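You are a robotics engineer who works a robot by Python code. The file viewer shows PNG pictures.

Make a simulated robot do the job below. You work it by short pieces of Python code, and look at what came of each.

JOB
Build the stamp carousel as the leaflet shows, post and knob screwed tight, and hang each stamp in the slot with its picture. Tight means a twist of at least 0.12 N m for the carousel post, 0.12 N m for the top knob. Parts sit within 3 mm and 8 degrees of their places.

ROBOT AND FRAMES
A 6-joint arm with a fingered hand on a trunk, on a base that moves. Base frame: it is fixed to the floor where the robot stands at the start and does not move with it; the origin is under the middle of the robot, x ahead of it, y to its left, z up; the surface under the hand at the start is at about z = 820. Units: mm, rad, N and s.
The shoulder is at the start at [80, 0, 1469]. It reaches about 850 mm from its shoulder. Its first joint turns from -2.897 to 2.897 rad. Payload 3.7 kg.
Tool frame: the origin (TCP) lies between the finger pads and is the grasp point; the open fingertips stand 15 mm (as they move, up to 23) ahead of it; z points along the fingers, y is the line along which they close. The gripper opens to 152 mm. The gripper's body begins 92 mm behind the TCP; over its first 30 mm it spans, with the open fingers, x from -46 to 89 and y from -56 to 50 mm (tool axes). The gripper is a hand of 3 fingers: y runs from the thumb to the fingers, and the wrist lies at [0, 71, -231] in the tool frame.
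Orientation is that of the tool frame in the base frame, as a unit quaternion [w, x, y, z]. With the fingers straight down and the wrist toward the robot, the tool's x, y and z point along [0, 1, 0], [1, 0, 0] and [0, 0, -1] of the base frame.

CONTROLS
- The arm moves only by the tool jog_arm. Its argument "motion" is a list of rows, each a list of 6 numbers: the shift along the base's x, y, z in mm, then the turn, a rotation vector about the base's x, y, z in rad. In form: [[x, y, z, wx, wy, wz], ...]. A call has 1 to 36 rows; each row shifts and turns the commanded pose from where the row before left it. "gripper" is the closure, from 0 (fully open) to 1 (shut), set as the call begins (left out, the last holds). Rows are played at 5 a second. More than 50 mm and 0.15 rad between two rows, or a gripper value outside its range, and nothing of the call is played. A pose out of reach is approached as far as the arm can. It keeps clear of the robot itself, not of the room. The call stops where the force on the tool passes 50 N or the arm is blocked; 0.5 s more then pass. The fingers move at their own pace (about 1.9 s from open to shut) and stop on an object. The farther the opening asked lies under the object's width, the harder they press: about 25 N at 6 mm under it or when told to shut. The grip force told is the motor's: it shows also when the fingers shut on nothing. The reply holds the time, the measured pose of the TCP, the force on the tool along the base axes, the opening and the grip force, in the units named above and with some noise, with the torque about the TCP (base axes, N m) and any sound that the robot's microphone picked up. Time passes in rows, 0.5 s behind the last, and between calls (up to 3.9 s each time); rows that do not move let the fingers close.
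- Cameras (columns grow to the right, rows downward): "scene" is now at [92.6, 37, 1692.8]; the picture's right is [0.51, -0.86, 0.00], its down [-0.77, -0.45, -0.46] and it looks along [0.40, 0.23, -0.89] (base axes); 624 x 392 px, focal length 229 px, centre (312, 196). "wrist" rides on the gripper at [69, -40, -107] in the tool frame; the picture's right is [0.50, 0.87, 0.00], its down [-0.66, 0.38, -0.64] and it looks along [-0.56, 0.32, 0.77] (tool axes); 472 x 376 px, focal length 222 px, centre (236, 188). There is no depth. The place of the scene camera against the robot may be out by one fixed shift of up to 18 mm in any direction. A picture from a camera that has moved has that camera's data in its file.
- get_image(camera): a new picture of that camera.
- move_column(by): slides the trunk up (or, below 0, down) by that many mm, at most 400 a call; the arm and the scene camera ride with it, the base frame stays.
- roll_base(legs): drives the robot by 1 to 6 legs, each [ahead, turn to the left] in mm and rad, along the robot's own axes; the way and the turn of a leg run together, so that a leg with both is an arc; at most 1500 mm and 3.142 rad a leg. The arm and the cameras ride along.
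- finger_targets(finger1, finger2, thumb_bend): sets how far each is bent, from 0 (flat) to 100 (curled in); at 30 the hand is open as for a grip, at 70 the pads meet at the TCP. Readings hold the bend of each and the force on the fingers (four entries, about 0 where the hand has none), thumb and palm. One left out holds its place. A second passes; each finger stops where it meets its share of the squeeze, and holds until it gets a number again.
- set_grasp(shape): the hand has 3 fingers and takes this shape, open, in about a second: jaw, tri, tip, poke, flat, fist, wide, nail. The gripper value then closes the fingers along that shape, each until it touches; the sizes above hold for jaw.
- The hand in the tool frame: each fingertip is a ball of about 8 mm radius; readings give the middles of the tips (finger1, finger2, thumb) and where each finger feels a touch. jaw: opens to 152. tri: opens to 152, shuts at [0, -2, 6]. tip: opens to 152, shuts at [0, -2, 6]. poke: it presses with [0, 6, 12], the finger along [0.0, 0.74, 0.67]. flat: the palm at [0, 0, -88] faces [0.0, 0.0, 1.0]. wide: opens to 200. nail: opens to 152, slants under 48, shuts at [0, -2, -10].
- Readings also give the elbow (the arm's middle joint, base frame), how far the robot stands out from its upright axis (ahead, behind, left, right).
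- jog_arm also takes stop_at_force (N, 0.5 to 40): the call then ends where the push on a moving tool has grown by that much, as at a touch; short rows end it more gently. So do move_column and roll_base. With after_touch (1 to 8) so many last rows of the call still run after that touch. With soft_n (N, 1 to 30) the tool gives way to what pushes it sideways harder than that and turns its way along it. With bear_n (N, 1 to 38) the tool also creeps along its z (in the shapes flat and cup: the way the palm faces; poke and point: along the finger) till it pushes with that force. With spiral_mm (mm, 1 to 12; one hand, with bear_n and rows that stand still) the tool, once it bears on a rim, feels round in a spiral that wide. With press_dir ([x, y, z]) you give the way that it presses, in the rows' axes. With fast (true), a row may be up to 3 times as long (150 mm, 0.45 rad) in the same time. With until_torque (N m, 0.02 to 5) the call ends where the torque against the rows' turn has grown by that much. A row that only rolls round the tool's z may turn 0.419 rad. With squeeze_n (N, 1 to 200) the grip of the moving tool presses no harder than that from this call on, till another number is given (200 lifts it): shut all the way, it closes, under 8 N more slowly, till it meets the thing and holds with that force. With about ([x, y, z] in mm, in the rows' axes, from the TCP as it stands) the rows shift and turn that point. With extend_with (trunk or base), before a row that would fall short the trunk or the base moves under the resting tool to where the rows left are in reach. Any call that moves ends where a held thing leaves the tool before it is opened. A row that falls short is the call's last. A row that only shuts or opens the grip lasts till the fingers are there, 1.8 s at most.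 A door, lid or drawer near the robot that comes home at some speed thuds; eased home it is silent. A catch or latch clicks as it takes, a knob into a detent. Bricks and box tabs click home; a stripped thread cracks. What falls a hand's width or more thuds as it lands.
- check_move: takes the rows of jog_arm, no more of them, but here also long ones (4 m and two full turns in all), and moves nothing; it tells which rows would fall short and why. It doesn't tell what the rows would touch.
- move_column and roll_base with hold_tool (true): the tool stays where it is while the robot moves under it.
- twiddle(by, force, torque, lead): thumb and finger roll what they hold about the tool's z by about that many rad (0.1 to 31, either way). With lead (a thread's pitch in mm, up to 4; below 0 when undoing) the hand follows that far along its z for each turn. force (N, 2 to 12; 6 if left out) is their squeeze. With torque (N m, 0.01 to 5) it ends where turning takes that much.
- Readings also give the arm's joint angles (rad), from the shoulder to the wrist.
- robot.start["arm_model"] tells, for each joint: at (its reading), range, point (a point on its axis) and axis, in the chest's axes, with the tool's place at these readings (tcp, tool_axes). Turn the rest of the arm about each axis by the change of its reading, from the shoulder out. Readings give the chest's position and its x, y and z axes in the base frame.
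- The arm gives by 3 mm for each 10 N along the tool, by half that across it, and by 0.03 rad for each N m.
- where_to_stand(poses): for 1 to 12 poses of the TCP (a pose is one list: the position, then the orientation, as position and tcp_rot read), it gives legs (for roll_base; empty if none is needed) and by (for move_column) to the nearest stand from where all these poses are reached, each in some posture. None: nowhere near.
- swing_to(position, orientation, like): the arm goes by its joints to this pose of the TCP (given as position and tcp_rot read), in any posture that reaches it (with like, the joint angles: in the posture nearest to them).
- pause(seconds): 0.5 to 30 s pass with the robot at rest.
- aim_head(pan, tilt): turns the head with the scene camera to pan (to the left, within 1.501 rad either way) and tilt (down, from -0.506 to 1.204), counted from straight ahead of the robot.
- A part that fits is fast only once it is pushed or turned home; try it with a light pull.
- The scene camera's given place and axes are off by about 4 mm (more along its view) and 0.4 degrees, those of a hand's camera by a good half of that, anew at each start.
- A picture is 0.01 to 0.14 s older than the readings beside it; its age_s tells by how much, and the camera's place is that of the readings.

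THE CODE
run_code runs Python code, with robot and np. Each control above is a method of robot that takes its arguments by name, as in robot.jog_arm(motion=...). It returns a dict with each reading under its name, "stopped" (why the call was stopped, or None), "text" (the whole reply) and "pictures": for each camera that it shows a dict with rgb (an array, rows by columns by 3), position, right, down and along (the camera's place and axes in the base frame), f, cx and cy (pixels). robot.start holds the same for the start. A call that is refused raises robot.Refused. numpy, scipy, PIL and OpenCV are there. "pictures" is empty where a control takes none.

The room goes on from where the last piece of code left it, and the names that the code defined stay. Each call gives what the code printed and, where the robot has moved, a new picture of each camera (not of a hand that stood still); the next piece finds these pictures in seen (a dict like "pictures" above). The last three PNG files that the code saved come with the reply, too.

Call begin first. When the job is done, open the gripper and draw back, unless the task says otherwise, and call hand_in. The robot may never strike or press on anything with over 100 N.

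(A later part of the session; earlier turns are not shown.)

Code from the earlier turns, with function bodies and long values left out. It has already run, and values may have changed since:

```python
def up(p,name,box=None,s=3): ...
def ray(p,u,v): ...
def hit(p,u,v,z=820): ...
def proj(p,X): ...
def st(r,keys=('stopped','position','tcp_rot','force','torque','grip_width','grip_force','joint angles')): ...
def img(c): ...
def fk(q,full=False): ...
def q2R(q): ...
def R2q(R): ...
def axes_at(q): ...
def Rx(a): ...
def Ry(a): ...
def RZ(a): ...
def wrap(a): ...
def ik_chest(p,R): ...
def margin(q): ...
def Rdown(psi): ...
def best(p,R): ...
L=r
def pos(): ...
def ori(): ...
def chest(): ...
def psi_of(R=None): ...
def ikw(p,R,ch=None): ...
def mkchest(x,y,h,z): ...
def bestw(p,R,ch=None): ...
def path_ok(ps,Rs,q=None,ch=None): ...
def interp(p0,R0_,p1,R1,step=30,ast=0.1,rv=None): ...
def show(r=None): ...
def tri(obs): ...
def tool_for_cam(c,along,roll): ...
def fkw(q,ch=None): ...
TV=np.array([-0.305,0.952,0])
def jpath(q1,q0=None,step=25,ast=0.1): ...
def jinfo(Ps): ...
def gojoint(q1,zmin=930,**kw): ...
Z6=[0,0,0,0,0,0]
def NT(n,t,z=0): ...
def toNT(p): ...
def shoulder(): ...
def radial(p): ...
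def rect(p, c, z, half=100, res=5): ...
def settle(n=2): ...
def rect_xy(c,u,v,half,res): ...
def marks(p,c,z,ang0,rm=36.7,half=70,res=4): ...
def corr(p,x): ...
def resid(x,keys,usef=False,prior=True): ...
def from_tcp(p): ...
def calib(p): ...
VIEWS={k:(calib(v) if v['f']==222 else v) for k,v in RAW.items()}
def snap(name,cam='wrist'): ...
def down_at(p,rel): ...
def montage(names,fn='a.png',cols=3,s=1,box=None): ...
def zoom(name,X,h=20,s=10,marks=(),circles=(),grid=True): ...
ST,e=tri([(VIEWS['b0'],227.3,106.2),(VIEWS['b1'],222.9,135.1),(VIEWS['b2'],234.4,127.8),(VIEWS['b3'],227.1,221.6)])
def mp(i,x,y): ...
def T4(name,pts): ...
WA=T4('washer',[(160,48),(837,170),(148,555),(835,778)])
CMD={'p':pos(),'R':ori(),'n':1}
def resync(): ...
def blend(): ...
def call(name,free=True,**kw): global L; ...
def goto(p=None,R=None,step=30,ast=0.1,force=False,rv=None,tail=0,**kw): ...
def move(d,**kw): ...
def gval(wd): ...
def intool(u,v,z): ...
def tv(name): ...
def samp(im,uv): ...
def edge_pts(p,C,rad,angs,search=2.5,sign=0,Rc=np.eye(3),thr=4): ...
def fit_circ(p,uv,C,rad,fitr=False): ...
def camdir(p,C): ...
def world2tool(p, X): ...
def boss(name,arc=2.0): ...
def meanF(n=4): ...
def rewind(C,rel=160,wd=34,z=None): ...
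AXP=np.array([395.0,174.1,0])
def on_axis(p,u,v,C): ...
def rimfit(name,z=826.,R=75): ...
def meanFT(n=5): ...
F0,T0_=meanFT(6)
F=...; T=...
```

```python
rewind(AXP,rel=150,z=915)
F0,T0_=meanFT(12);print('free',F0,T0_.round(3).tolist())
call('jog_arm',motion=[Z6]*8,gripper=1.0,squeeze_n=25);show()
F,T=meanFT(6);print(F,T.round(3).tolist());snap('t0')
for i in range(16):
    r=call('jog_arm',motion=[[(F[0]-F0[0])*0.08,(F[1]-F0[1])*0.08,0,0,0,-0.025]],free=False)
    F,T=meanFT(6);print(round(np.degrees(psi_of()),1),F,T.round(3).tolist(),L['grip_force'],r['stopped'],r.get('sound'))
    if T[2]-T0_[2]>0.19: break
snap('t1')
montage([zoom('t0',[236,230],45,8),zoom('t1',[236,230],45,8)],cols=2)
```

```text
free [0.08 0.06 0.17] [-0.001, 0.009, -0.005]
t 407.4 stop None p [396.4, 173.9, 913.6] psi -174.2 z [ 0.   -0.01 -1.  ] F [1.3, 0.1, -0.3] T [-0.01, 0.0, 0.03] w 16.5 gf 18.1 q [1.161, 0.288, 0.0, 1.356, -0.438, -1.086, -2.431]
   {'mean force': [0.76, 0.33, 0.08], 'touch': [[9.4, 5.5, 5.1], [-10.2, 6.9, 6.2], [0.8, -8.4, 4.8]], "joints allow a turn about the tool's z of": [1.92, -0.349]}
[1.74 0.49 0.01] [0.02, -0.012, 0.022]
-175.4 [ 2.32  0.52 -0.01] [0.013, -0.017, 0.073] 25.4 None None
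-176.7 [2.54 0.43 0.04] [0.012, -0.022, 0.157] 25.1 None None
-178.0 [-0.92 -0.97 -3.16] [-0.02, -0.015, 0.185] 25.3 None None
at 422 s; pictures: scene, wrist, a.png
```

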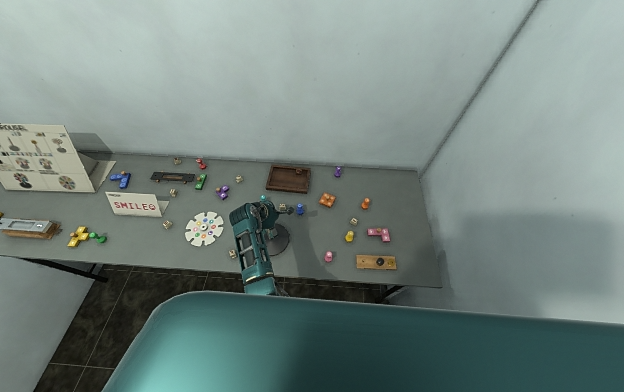

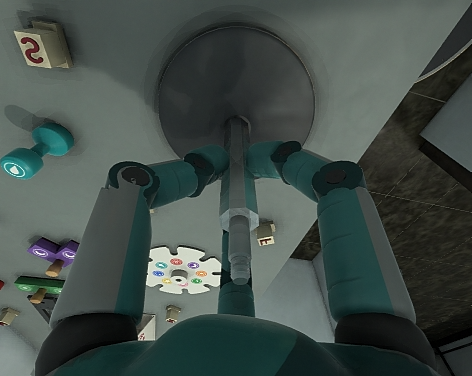

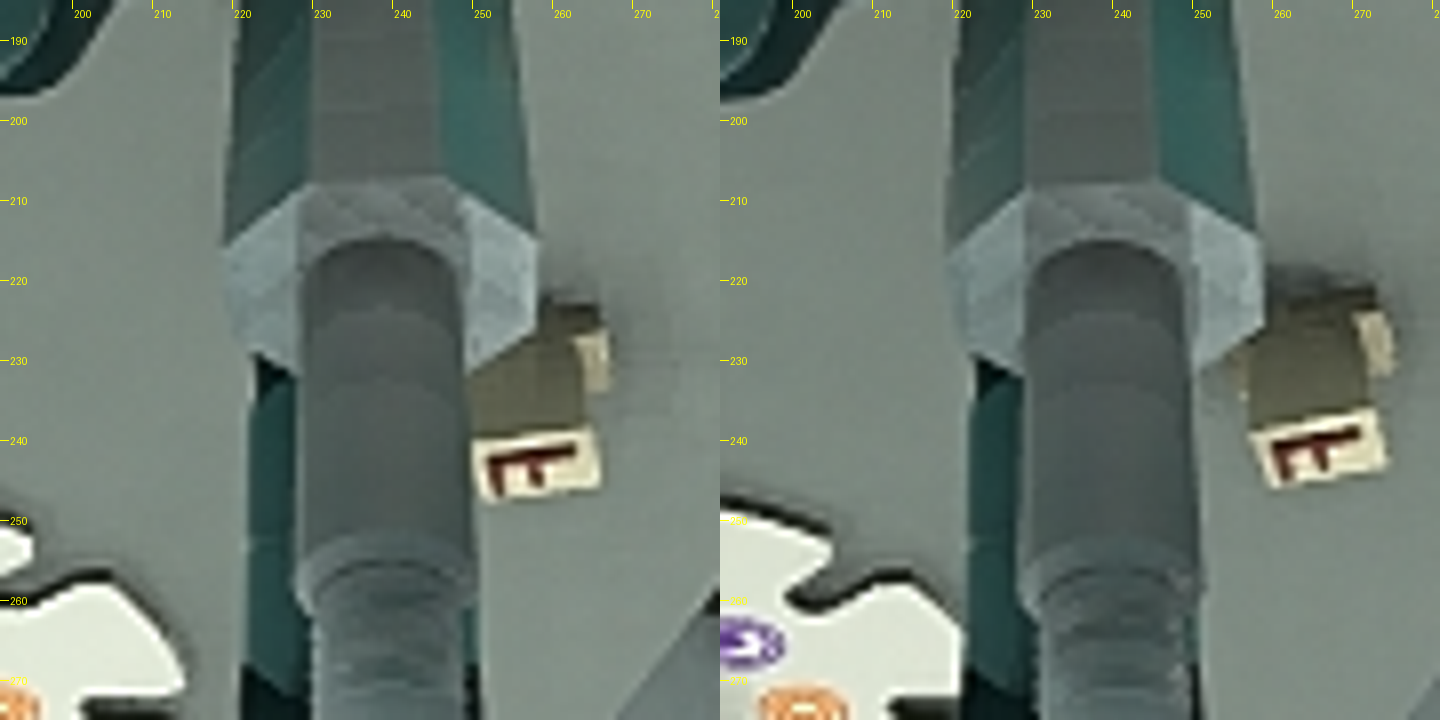

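```python
for i in range(3):
    r=call('jog_arm',motion=[[0,0,-0.1,0,0,-0.02]],free=False)
    F,T=meanFT(10);print(round(np.degrees(psi_of()),1),F,T.round(3).tolist(),L['grip_force'],r['stopped'],[k for k in r if 'sound' in k or 'hear' in k])
    if T[2]-T0_[2]>0.22: break
call('jog_arm',motion=[Z6]*2,gripper=gval(45));show()
goto(np.r_[AXP[:2],960],step=15,tail=2);snap('q0')
goto(np.r_[AXP[:2],1010],down_at(AXP,110),step=15,tail=2);snap('q1');show()
montage(['q0','q1'],cols=2,s=3,box=(130,0,340,290))
```

```text
-179.0 [-0.05 -0.68 -0.71] [-0.011, -0.031, 0.153] 25.3 None []
179.7 [-1.1  -0.98 -0.8 ] [-0.012, -0.032, 0.176] 25.3 None []
178.5 [-1.31 -1.04 -0.98] [0.005, -0.027, 0.188] 25.3 None []
t 442.2 stop None p [396.5, 173.9, 913.4] psi 178.2 z [-0. -0. -1.] F [0.3, 0.2, -0.3] T [-0.01, 0.01, 0.0] w 44.6 gf 0.2 q [1.147, 0.312, 0.0, 1.318, -0.508, -1.143, -2.281]
   {'mean force': [-0.32, -0.13, -1.1], "joints allow a turn about the tool's z of": [1.571, -0.524]}
t 445.1 stop None p [395.8, 174.4, 1010.5] psi 146.2 z [ 0.01 -0.   -1.  ] F [-0.1, -1.1, -0.1] T [0.02, 0.01, -0.01] w 44.6 gf 0.0 q [1.096, 0.435, 0.0, 1.489, -0.695, -1.716, -1.948]
   {'mean force': [-0.43, -0.42, 0.22], "joints allow a turn about the tool's z of": [0.524, -1.047]}
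at 445 s; pictures: scene, wrist, a.png
```

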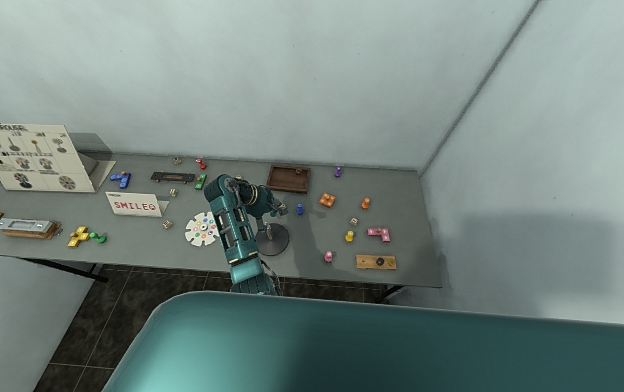

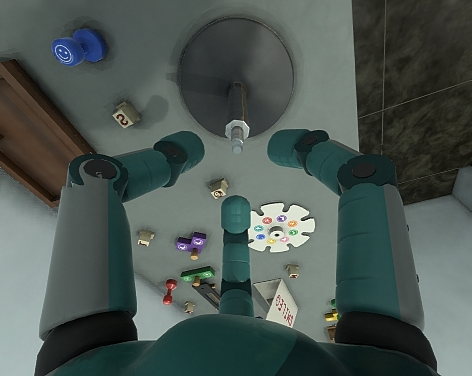

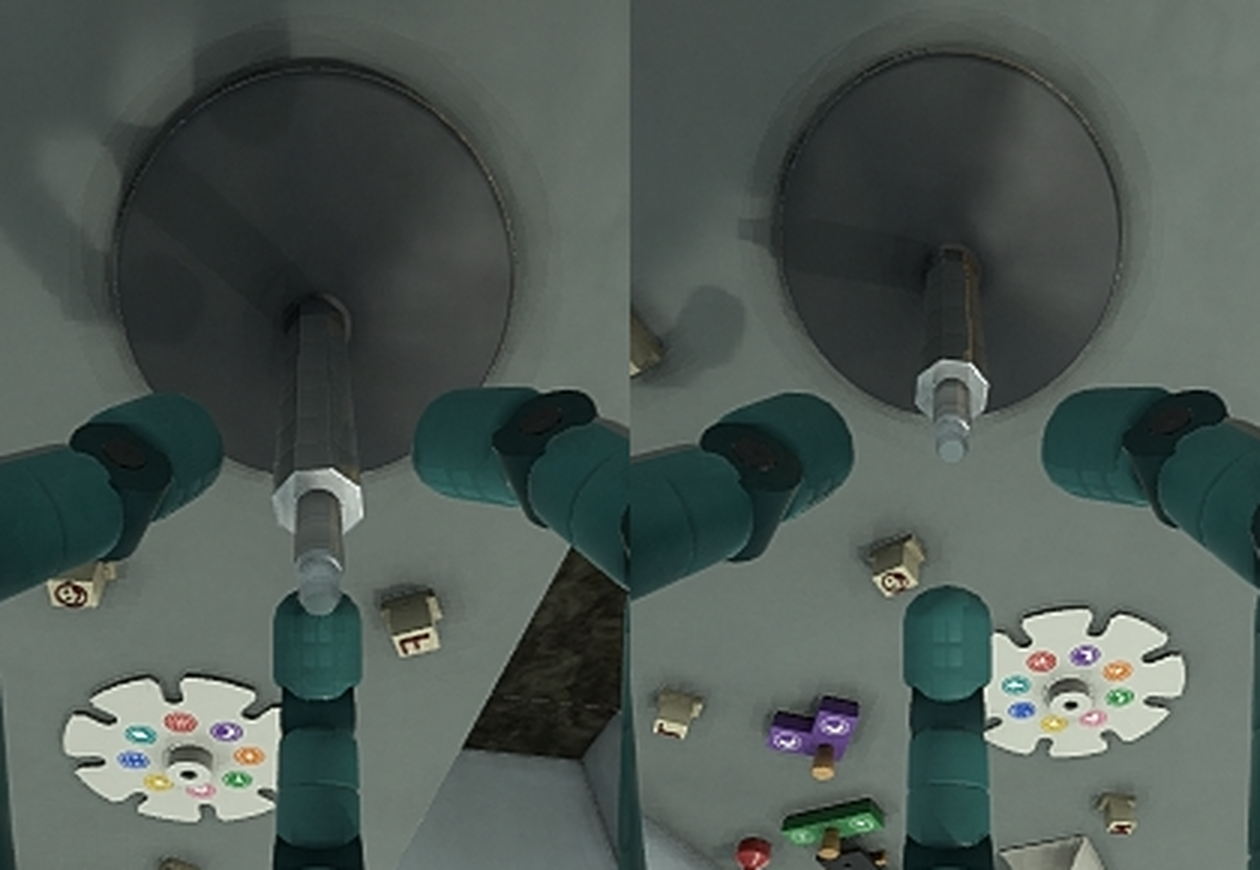

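```python
goto(np.r_[AXP[:2],1000]+NT(0,-50),down_at(AXP,150),step=20,tail=2);snap('q2')
TOP=np.array([395.,174.1,974.5])
montage([zoom(n,TOP-[0,0,12],32,8,[TOP,TOP-[0,0,28]],[(TOP,3),(TOP-[0,0,28],10.2),(TOP-[0,0,9],4.8)]) for n in('q0','q1','q2')],cols=3)
```

```text
at 447 s; pictures: scene, wrist, a.png
```

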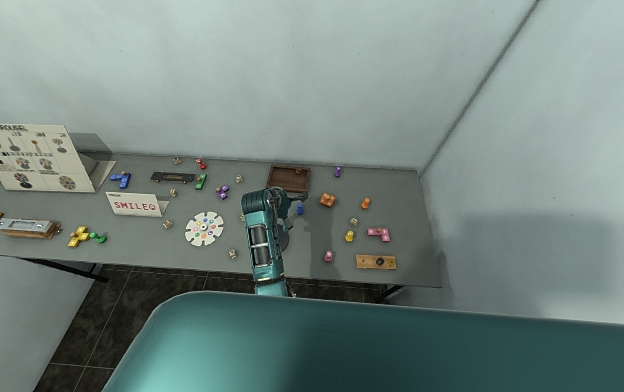

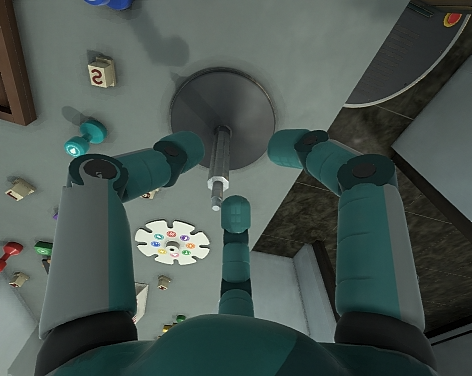

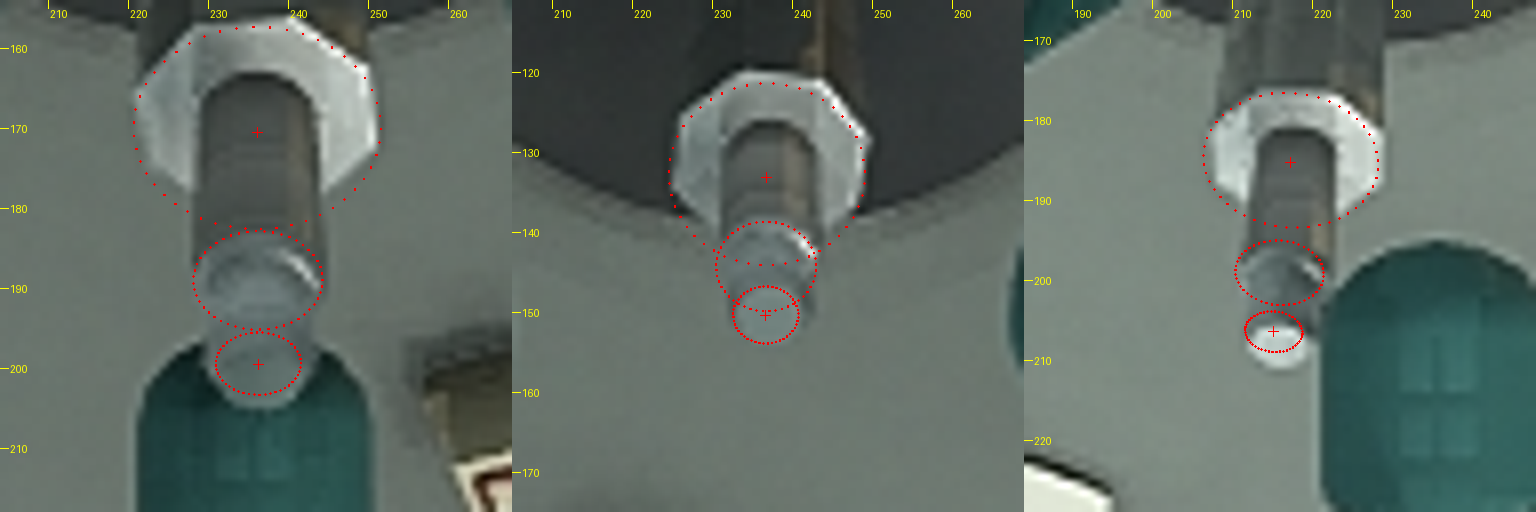

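```python
TOP,e=tri([(VIEWS['q0'],236.3,201.1),(VIEWS['q1'],237.3,150.1),(VIEWS['q2'],216,208.3)]);print(TOP,np.array(e).T)
SH,e=tri([(VIEWS['q0'],236.1,169.7),(VIEWS['q1'],237.3,131.8),(VIEWS['q2'],217.6,185.2)]);print(SH,np.array(e).T)
PSI_W=np.arctan2(TV[1],TV[0])
goto(np.r_[CMD['p'][:2],1010])
goto(np.r_[WA[:2],990],Rdown(PSI_W))
call('set_grasp',shape='nail')
call('jog_arm',motion=[Z6],gripper=gval(38))
call('move_column',by=-90);show()
goto(np.r_[WA[:2],880],Rdown(PSI_W),tail=3);show();print(L['fingertips']);w=snap('w0')
def washer_fit(name,C,R=12.7):
    p=VIEWS[name];a=camdir(p,C)
    im=p['rgb'].astype(float);yl=(im[...,0]+im[...,1])/2-im[...,2]
    q=dict(p);q['rgb']=np.stack([yl,yl,yl],-1)
    uv=edge_pts(q,C,R,a+np.linspace(0.9,2*np.pi-0.9,50),search=3,sign=-1);return fit_circ(p,uv,C,R,True)
for n in('r0','r1','r2','r3','w0'): print(n,washer_fit(n,WA))
montage([zoom('w0',WA,40,12,[WA],[(WA,12.7),(WA,5.2)])],cols=1)
```

```text
[394.76 173.26 976.54] [[ 1.1 -0.3 -0.2]
 [ 0.1  0.7 -0.5]]
[394.86 173.69 946.01] [[ 0.5 -0.3  0.2]
 [ 0.1  0.7 -0.4]]
t 456.9 stop None p [480.2, -298.1, 901.4] psi 107.8 z [ 0.    0.01 -1.  ] F [-0.4, -0.1, 0.2] T [0.0, -0.06, -0.01] w 38.3 gf 0.1 q [2.194, 0.483, 0.0, 1.333, -0.553, -1.393, -2.211]
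t 457.7 stop None p [478.6, -298.6, 878.7] psi 107.7 z [-0. -0. -1.] F [0.2, -0.1, -0.6] T [0.06, -0.02, 0.03] w 38.3 gf 0.1 q [2.192, 0.473, 0.0, 1.264, -0.574, -1.326, -2.169]
   {'mean force': [-0.19, 0.23, -0.15], "joints allow a turn about the tool's z of": [1.396, -0.175]}
[[23.1, 12.9, -10.2], [-24.0, 13.5, -10.4], [-0.8, -26.9, -10.1]]
r0 (array([ 478.63, -298.74,  831.87]), np.float64(12.32439653080729), np.float64(0.09117634803255381), 50)
r1 (array([ 479.23, -298.17,  831.87]), np.float64(12.383705780089096), np.float64(0.12940783111003817), 50)
r2 (array([ 478.8 , -298.55,  831.87]), np.float64(12.427037958082641), np.float64(0.08123470513399411), 50)
r3 (array([ 479.21, -298.71,  831.87]), np.float64(12.33027872450183), np.float64(0.15130699138369685), 50)
w0 (array([ 477.7 , -297.74,  831.87]), np.float64(12.448033981425999), np.float64(0.0893890101170669), 50)
at 458 s; pictures: scene, wrist, a.png
```

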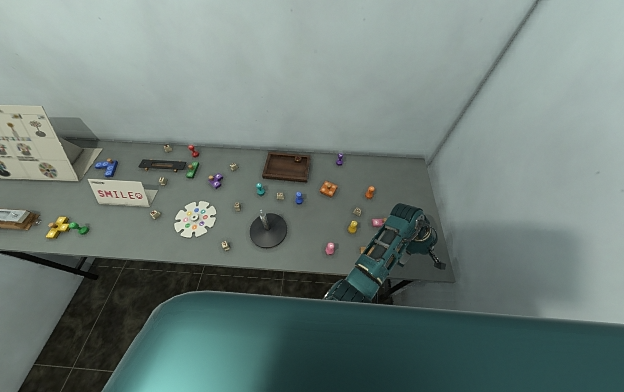

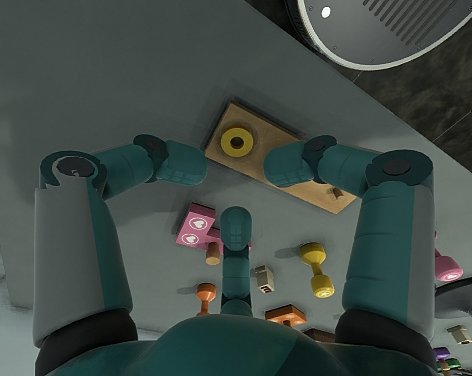

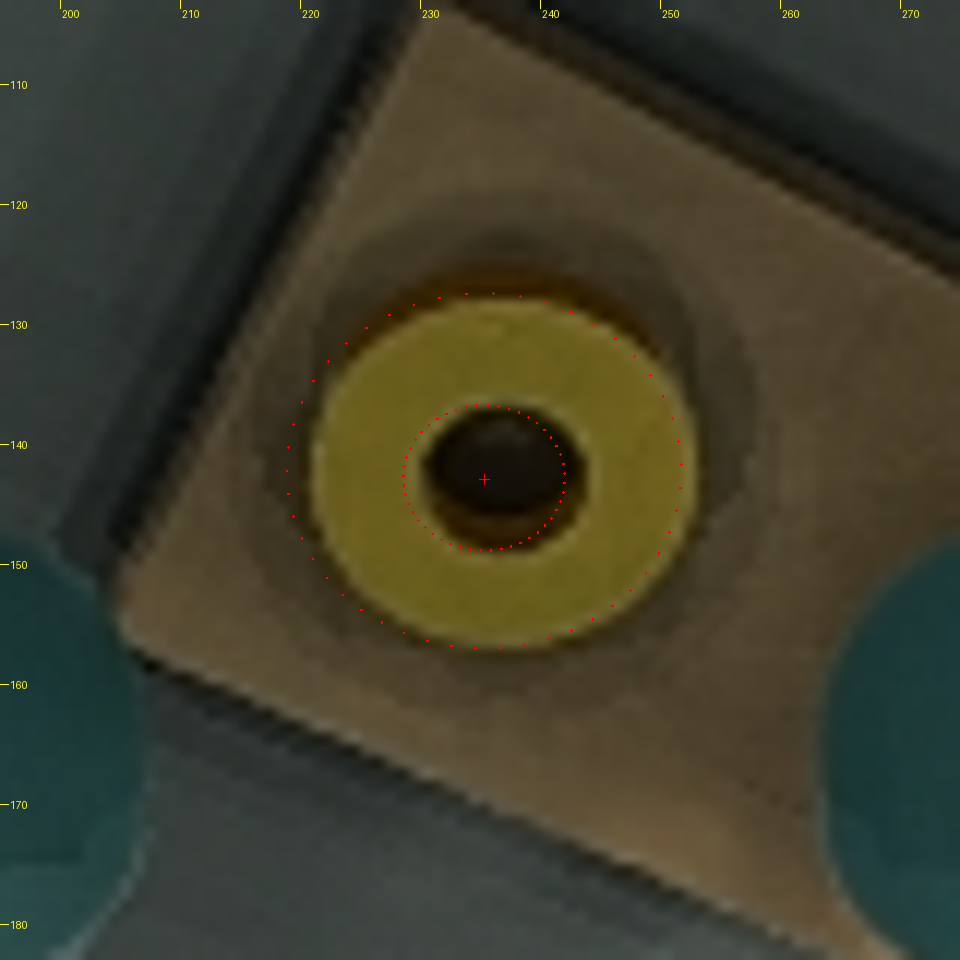

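```python
GC=np.array([0.3,1.3,0])
def offs(name,X):
    # world shift that brings the grip centre over X (as seen in that picture)
    p=VIEWS[name];t=world2tool(p,X)-GC;t[2]=0;d=CMD['R']@t;d[2]=0;return d
c=washer_fit('w0',WA)[0];d=offs('w0',c);print(d)
move(d+[0,0,-38],step=12,tail=3);show();snap('w1')
c=washer_fit('w1',WA);print(c);d=offs('w1',c[0]);print(d)
montage([zoom('w1',WA,70,7,[WA],[(c[0],12.5),(c[0],5.2)])],cols=1)
```

```text
[0.22 0.19 0.  ]
t 459.2 stop None p [479.4, -298.6, 841.3] psi 107.7 z [-0.   -0.01 -1.  ] F [0.4, -0.6, 0.6] T [-0.01, -0.02, 0.0] w 38.3 gf 0.1 q [2.192, 0.48, 0.0, 1.107, -0.6, -1.203, -2.082]
   {'mean force': [-0.17, -0.15, -0.46], "joints allow a turn about the tool's z of": [0.873, -0.175]}
(array([ 478.71, -297.83,  831.87]), np.float64(12.537092554994024), np.float64(0.10452140769608942), 50)
[-0.49  0.04  0.  ]
at 459 s; pictures: scene, wrist, a.png
```

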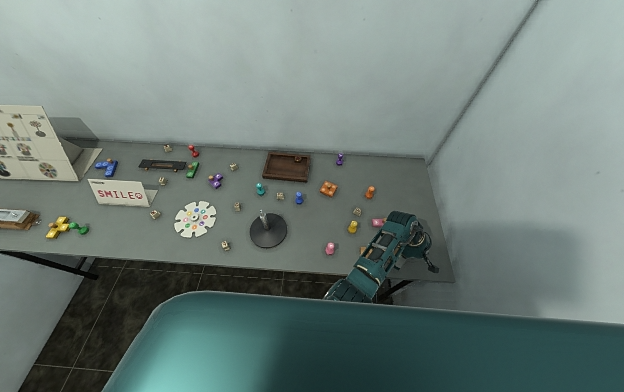

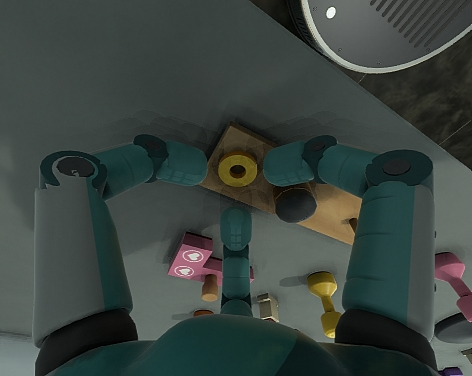

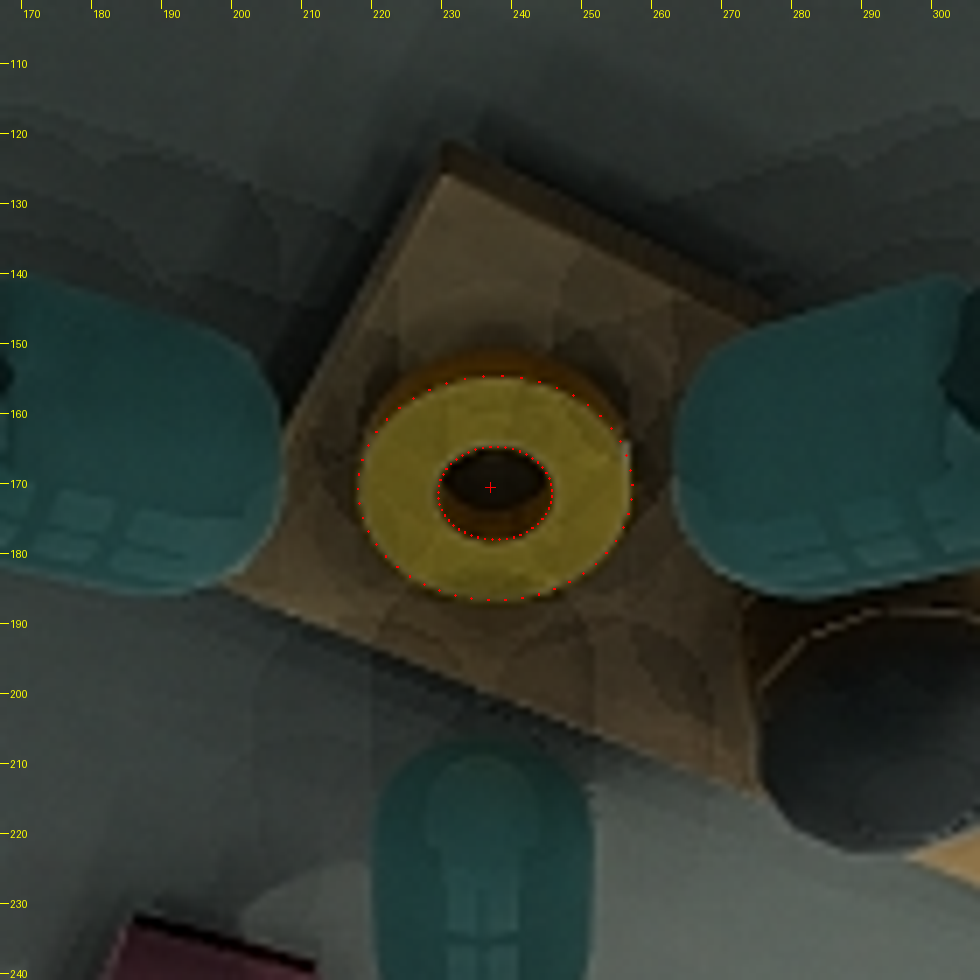

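```python
move(d+[0,0,-6],step=6)
r=call('jog_arm',motion=[[0,0,-1,0,0,0]]*16,stop_at_force=2.5);show()
print(meanF(),L['position'],L['finger forces']);snap('w2')
montage([zoom('w2',WA,70,7)],cols=1)
```

```text
t 462.8 stop stopped in row 11: the force on the tool changed by as much as was asked; the commanded pose now lies on the row's line, as far along as the tool got p [478.6, -297.9, 825.7] psi 107.7 z [-0. -0. -1.] F [0.6, -0.5, 1.3] T [0.01, 0.01, -0.01] w 38.2 gf 0.0 q [2.19, 0.489, 0.0, 1.037, -0.614, -1.15, -2.044]
   {'touch': [None, [-20.8, 12.8, -2.5], None], "joints allow a turn about the tool's z of": [0.873, -0.175], 'stopped in row 11': "the force on the tool changed by as much as was asked; the commanded pose now lies on the row's line, as far along as the tool got"}
[0.28 0.03 1.64] [478.6, -297.9, 825.7] [0.1, 1.7, 0.0, 0.0, 0.0, 0.1]
at 464 s; pictures: scene, wrist, a.png
```

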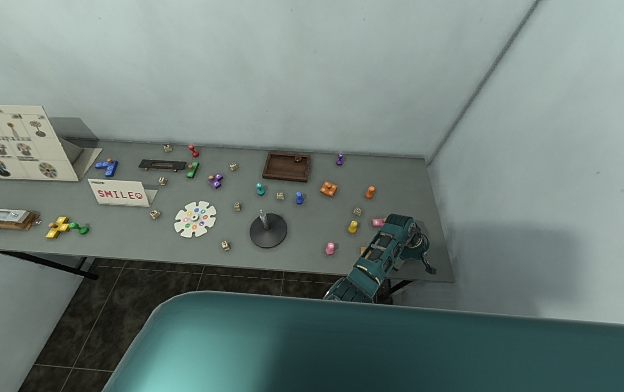

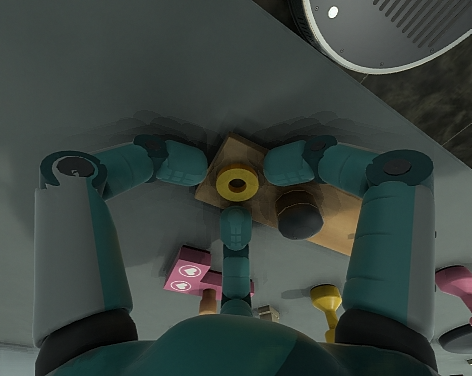

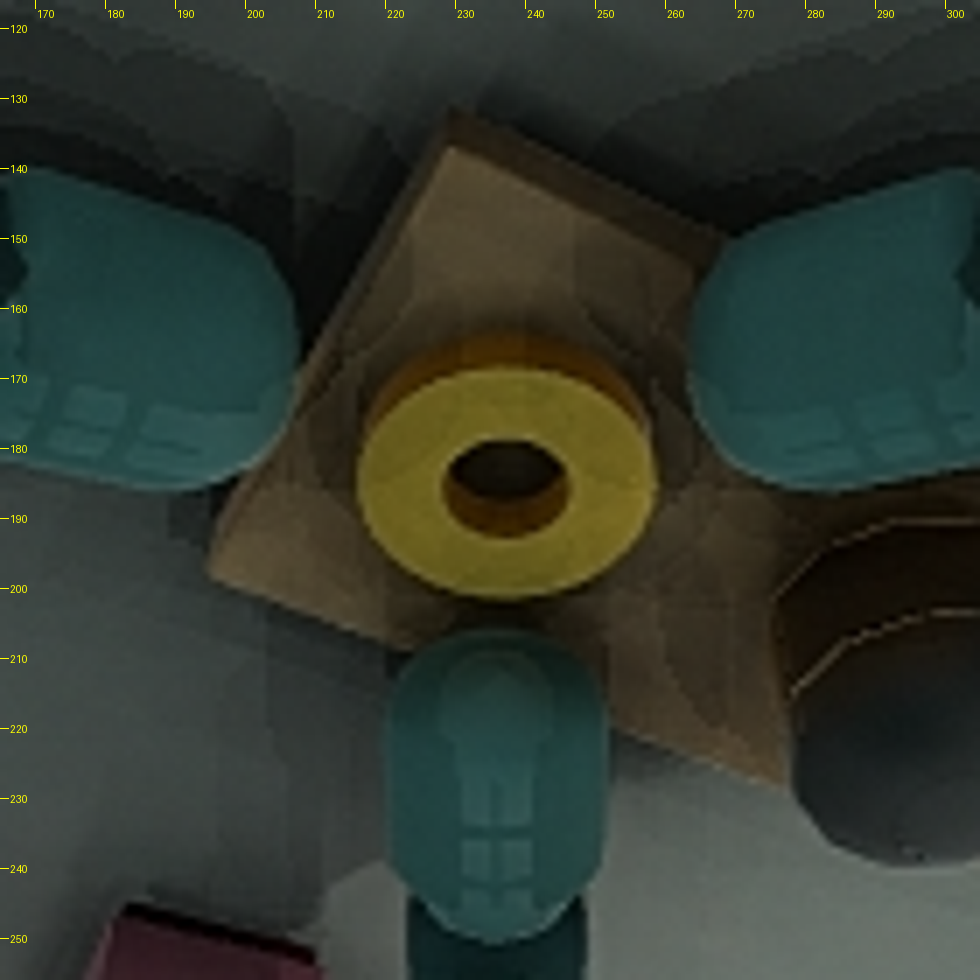

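```python
r=call('jog_arm',motion=[Z6]*6,gripper=1.0,squeeze_n=5,bear_n=2);show();print(L['fingertips'],L['finger forces']);snap('w3')
move([0,0,16],step=8,tail=2);show();snap('w4')
montage([zoom('w3',[236,185],50,7),zoom('w4',[236,185],50,7)],cols=2)
```

```text
t 466.1 stop None p [479.6, -298.0, 827.1] psi 107.7 z [-0.   -0.01 -1.  ] F [0.8, 0.0, 3.1] T [-0.04, 0.02, 0.0] w 21.0 gf 5.2 q [2.19, 0.489, 0.0, 1.037, -0.616, -1.152, -2.044]
   {'mean force': [-0.23, 0.18, 2.51], 'touch': [[9.5, 7.6, -4.4], [-11.4, 5.2, -3.6], [1.5, -12.8, -5.1]], "joints allow a turn about the tool's z of": [0.873, -0.175]}
[[15.3, 9.1, -10.0], [-16.1, 9.1, -10.5], [-0.4, -17.4, -10.3]] [3.9, 3.6, 0.1, 0.0, 4.3, 0.0]
t 467.1 stop None p [478.5, -297.1, 841.0] psi 107.7 z [-0.   -0.01 -1.  ] F [-0.1, -0.2, 0.1] T [-0.05, -0.03, -0.03] w 20.2 gf 5.1 q [2.19, 0.476, 0.0, 1.115, -0.599, -1.208, -2.086]
   {'mean force': [-0.03, 0.44, -0.04], 'touch': [[10.4, 7.4, -2.5], [-11.5, 4.8, -2.9], [0.6, -14.1, -2.6]], "joints allow a turn about the tool's z of": [0.873, -0.175]}
at 467 s; pictures: scene, wrist, a.png
```

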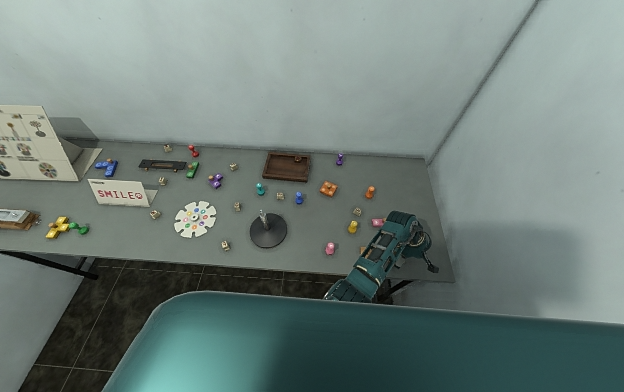

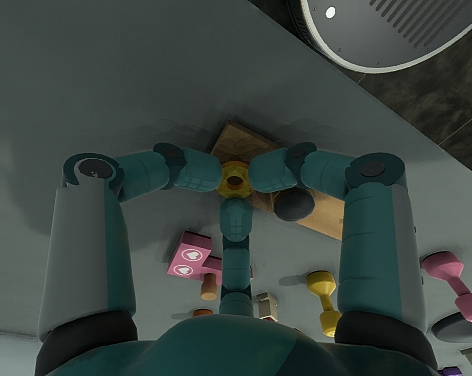

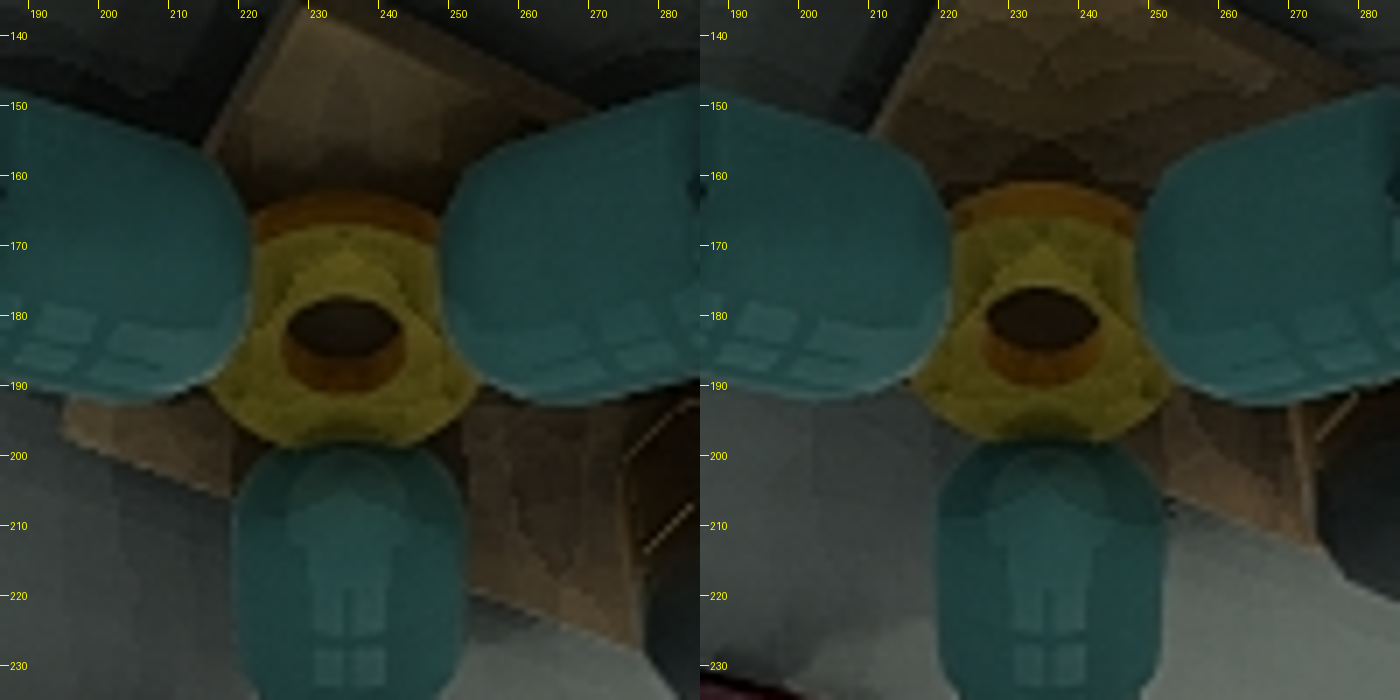

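```python
call('pause',seconds=6);show();snap('w5')
call('pause',seconds=10);show();snap('w6')
montage([zoom(n,[236,185],30,8) for n in('w4','w5','w6')],cols=3)
```

```text
t 473.1 stop None p [478.6, -297.1, 841.0] psi 107.7 z [-0. -0. -1.] F [0.2, -0.4, 0.5] T [0.03, -0.01, 0.01] w 20.2 gf 5.1 q [2.19, 0.476, 0.0, 1.115, -0.599, -1.208, -2.084]
   {'mean force': [-0.02, -0.07, -0.11], 'touch': [[10.4, 6.9, -3.6], [-12.7, 4.6, -2.7], [0.7, -13.4, -2.6]]}
t 483.1 stop None p [478.6, -297.1, 841.0] psi 107.7 z [-0. -0. -1.] F [-0.3, 0.3, -0.8] T [0.01, -0.04, 0.02] w 19.9 gf 4.7 q [2.19, 0.476, 0.0, 1.115, -0.599, -1.208, -2.084]
   {'mean force': [-0.03, 0.06, -0.11], 'touch': [[10.0, 5.4, -3.1], [-10.6, 3.9, -2.7], [-0.4, -13.8, -2.0]]}
at 483 s; pictures: scene, wrist, a.png
```

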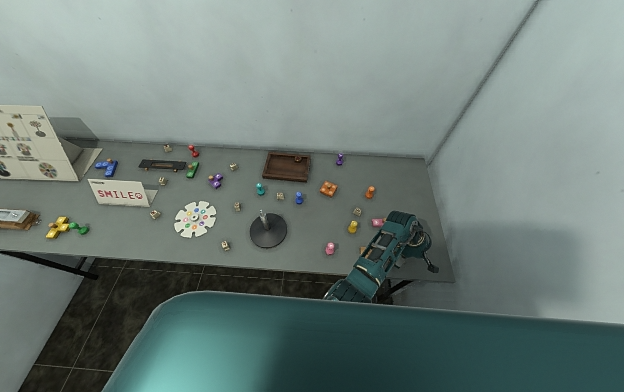

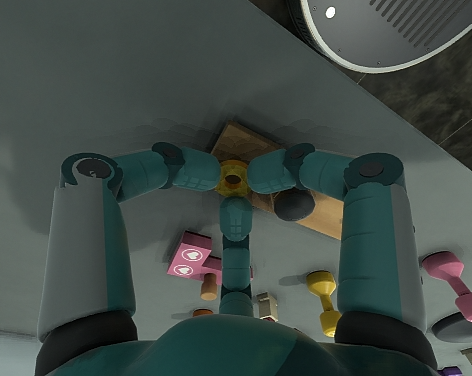

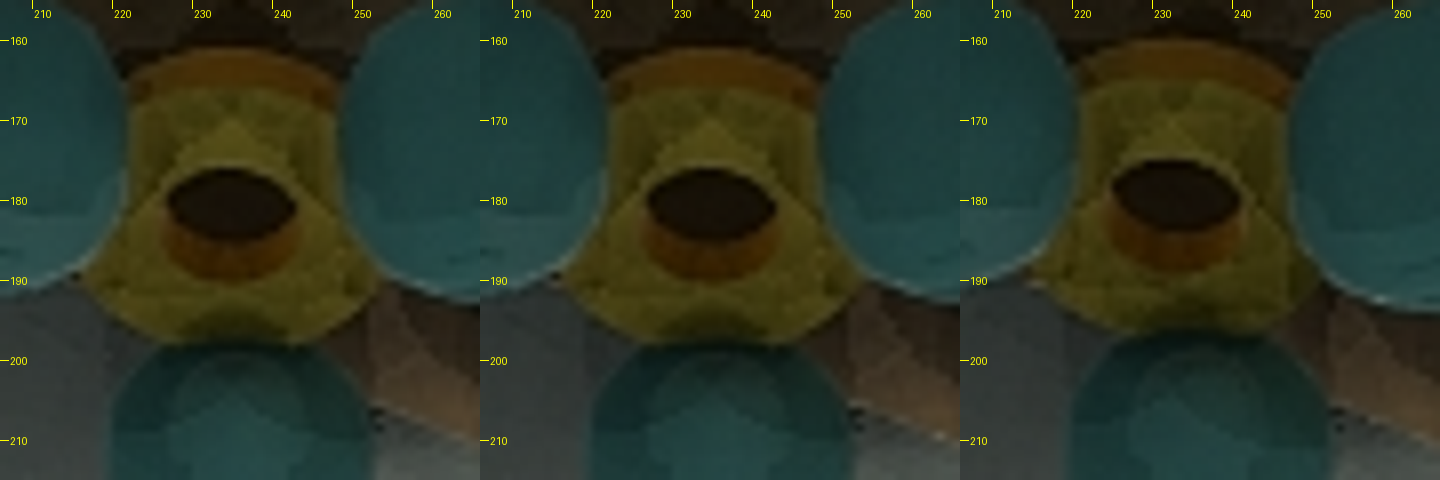

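```python
move([0,0,64],step=8);show()
call('move_column',by=L['trunk travel left (down, up)'][1]-1);show()
TOP=np.array([394.8,173.6,976.3]);SH=np.array([394.8,173.6,946.2])
goto(np.r_[TOP[:2],1005],down_at(TOP,135),step=18,tail=2);show();snap('w7')
montage([zoom('w7',[236,170],45,10,[TOP],[(TOP,3),(SH,10.2)])],cols=1)
```

```text
t 485.2 stop None p [479.4, -298.2, 905.5] psi 107.7 z [-0. -0. -1.] F [-0.5, -0.4, 0.0] T [-0.03, 0.01, 0.0] w 20.0 gf 4.1 q [2.19, 0.48, 0.0, 1.353, -0.564, -1.407, -2.222]
   {'touch': [[9.1, 6.1, -2.7], [-10.3, 5.4, -2.2], [0.7, -12.7, -3.1]], "joints allow a turn about the tool's z of": [1.571, -0.175]}
t 486.8 stop None p [479.5, -299.6, 995.3] psi 107.7 z [-0. -0. -1.] F [-0.3, 0.3, -0.1] T [0.02, -0.02, 0.02] w 20.0 gf 4.1 q [2.19, 0.482, 0.0, 1.349, -0.564, -1.407, -2.222]
   {'touch': [[9.8, 5.1, -3.2], [-11.2, 5.3, -3.2], [-0.6, -12.3, -3.3]]}
t 493.1 stop None p [396.0, 173.4, 1007.4] psi 170.9 z [ 0.    0.01 -1.  ] F [-0.3, 0.4, -1.0] T [0.01, -0.01, 0.02] w 19.4 gf 5.2 q [1.131, 0.351, 0.0, 1.609, -0.529, -1.492, -2.321]
   {'mean force': [-0.17, -0.08, -0.24], 'touch': [[10.6, 4.5, -3.6], [-10.5, 4.7, -3.0], [-0.1, -12.9, -3.1]], "joints allow a turn about the tool's z of": [1.047, -0.524]}
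at 493 s; pictures: scene, wrist, a.png
```

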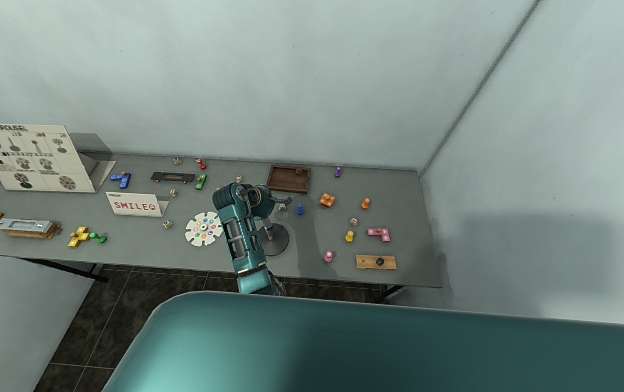

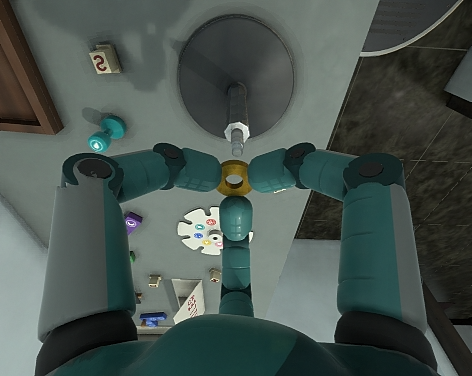

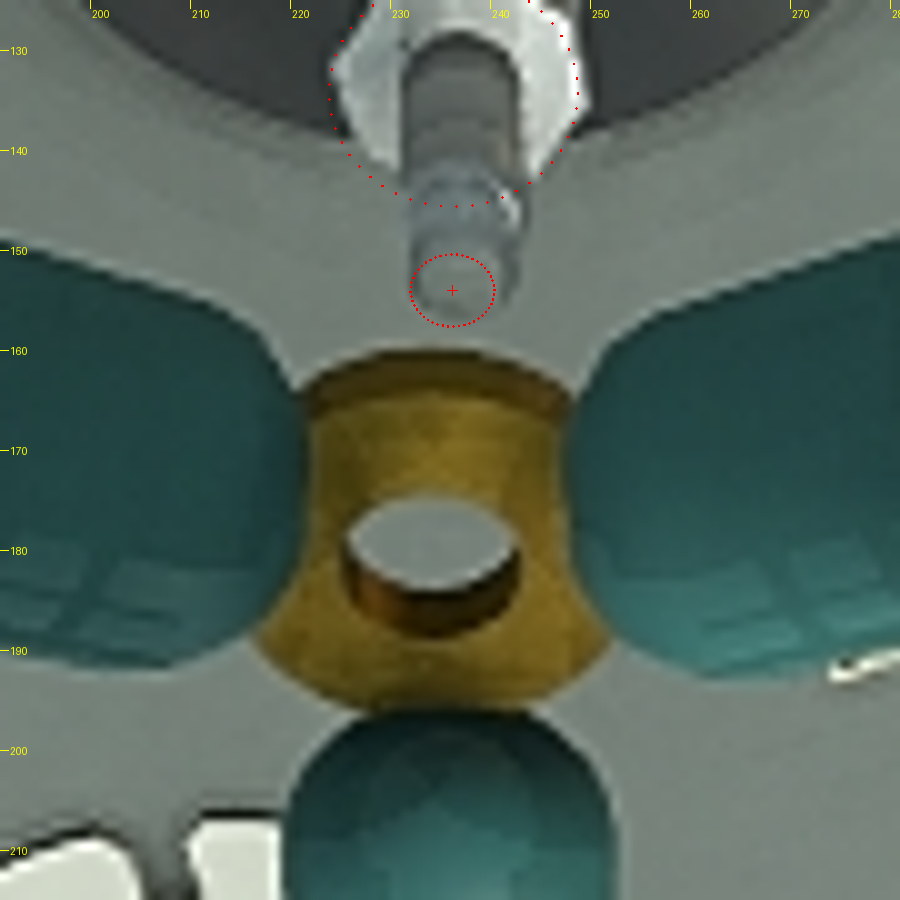

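```python
h=intool(234.2,181.6,-3.3);t=intool(237,153.3,1006.6-976.3);print(h,t)
d=CMD['R']@np.r_[(t-h)[:2],0];print(d)
goto(np.r_[(CMD['p']+d)[:2],983],step=10,tail=2);show();snap('w8')
montage([zoom('w8',[236,170],45,10,[TOP],[(TOP,3),(SH,10.2)])],cols=1)
```

```text
[ 0.6  -0.93 -3.3 ] [ 0.76  0.98 30.3 ]
[-1.91  0.14 -0.  ]
t 494.6 stop None p [394.4, 173.6, 982.4] psi 170.9 z [-0.    0.01 -1.  ] F [0.6, 0.2, -1.2] T [0.01, -0.04, -0.03] w 19.4 gf 4.6 q [1.127, 0.333, 0.0, 1.545, -0.534, -1.422, -2.276]
   {'mean force': [0.14, 0.05, 0.03], 'touch': [[9.6, 5.2, -2.9], [-10.8, 4.9, -2.6], [0.3, -12.7, -3.1]], "joints allow a turn about the tool's z of": [1.047, -0.524]}
at 495 s; pictures: scene, wrist, a.png
```

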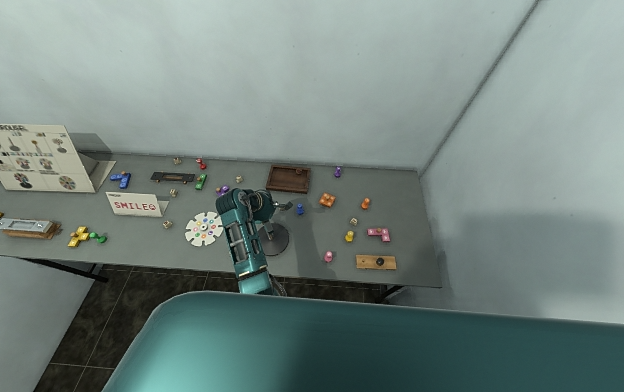

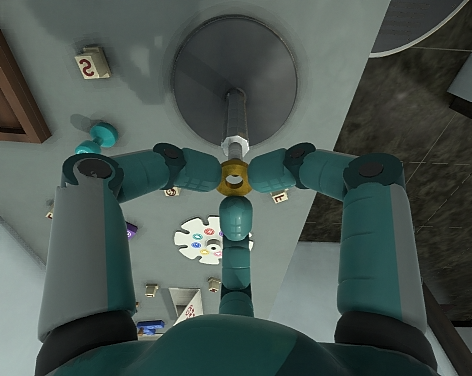

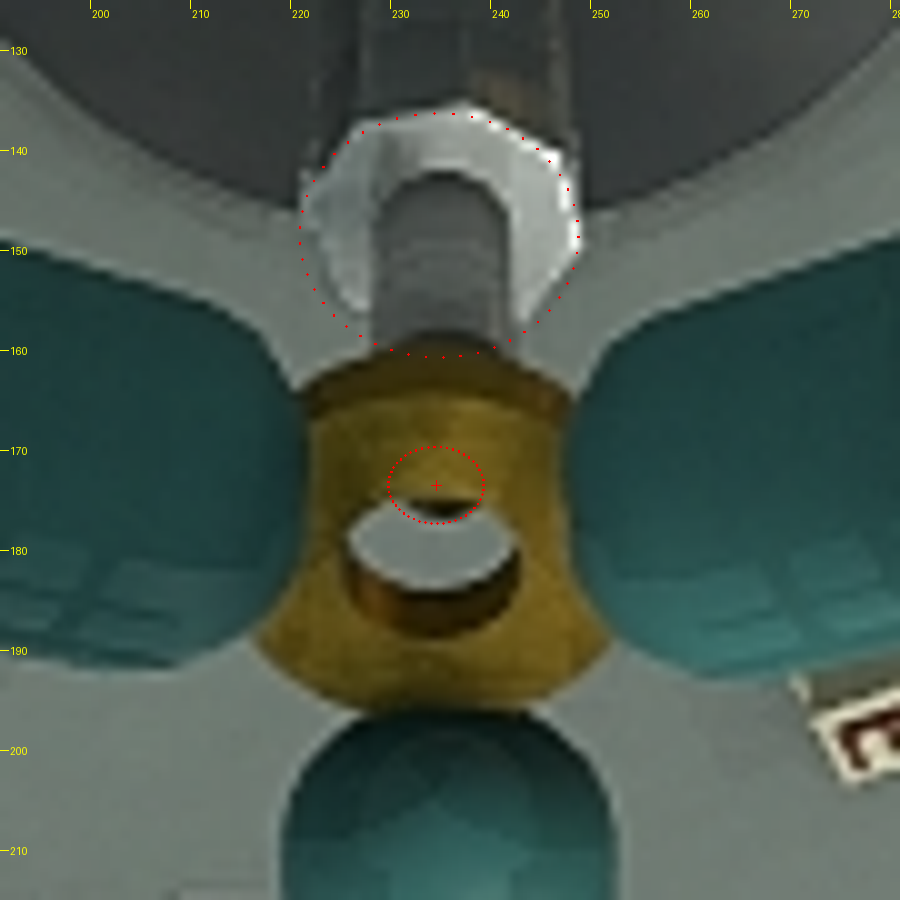

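```python
move(CMD['R']@np.array([0.2,0.3,0]))
r=call('jog_arm',motion=[[0,0,-1,0,0,0]]*10+[Z6]*2,stop_at_force=2);show();snap('w9')
montage([zoom('w9',[236,175],35,12)],cols=1)
```

```text
t 498.2 stop None p [393.9, 175.0, 974.2] psi 170.9 z [ 0.    0.01 -1.  ] F [0.5, 0.5, -0.1] T [0.03, 0.03, 0.01] w 19.4 gf 4.7 q [1.126, 0.326, 0.0, 1.522, -0.538, -1.4, -2.26]
   {'mean force': [-0.05, 0.17, -0.36], 'touch': [[10.5, 4.9, -2.7], [-11.2, 4.4, -2.6], [-0.2, -12.7, -3.0]], "joints allow a turn about the tool's z of": [1.222, -0.524]}
at 498 s; pictures: scene, wrist, a.png
```

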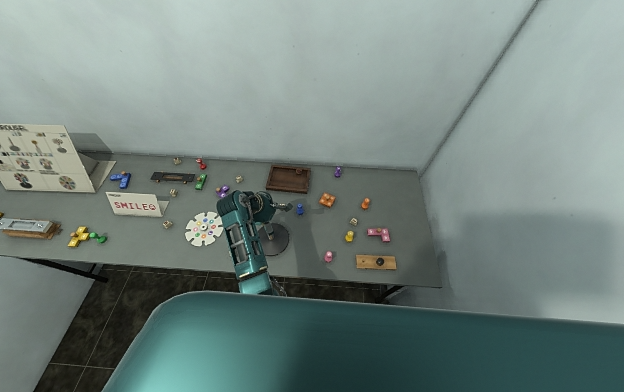

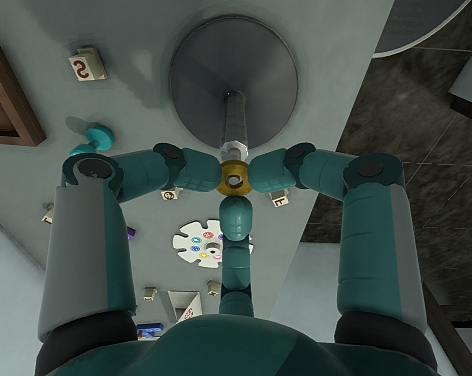

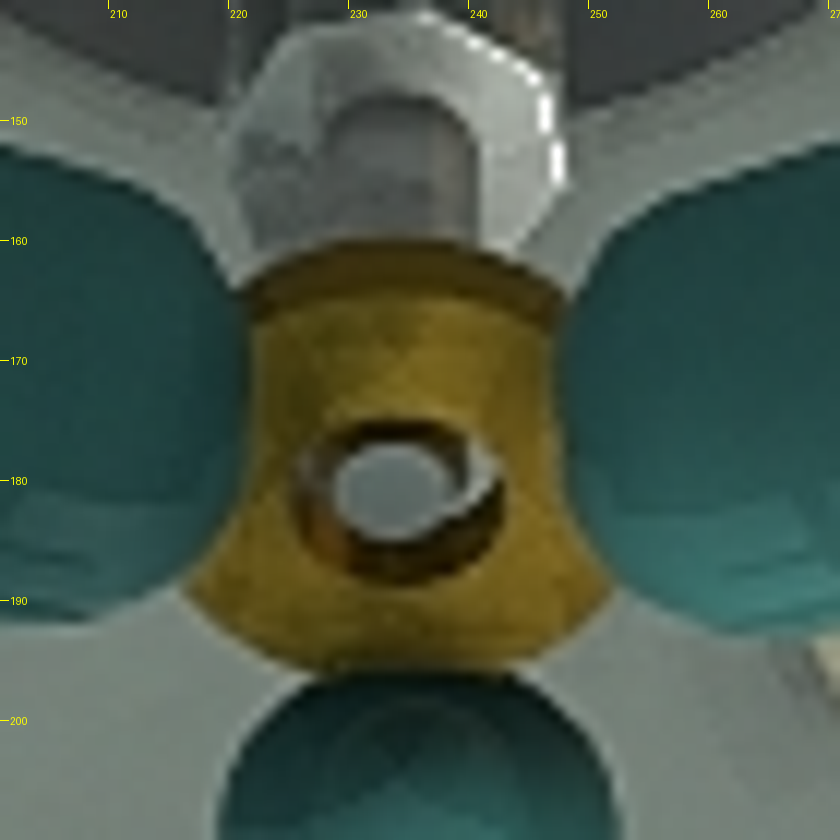

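```python
r=call('jog_arm',motion=[[0,0,-1,0,0,0]]*32,stop_at_force=2.5);show();print(meanF());snap('w10')
montage([zoom('w10',[236,190],45,10)],cols=1)
```

```text
t 504.6 stop stopped in row 29: the force on the tool changed by as much as was asked; the commanded pose now lies on the row's line, as far along as the tool got p [394.5, 173.5, 948.4] psi 170.9 z [ 0.    0.01 -1.  ] F [0.1, 0.7, 0.3] T [0.0, -0.01, -0.01] w 19.7 gf 5.5 q [1.127, 0.319, 0.0, 1.433, -0.548, -1.316, -2.21]
   {'touch': [[9.9, 5.4, -3.3], [-11.1, 4.4, -2.0], [-0.7, -12.6, -2.8]], "joints allow a turn about the tool's z of": [1.745, -0.524], 'stopped in row 29': "the force on the tool changed by as much as was asked; the commanded pose now lies on the row's line, as far along as the tool got"}
[ 0.01 -0.16  0.35]
at 506 s; pictures: scene, wrist, a.png
```

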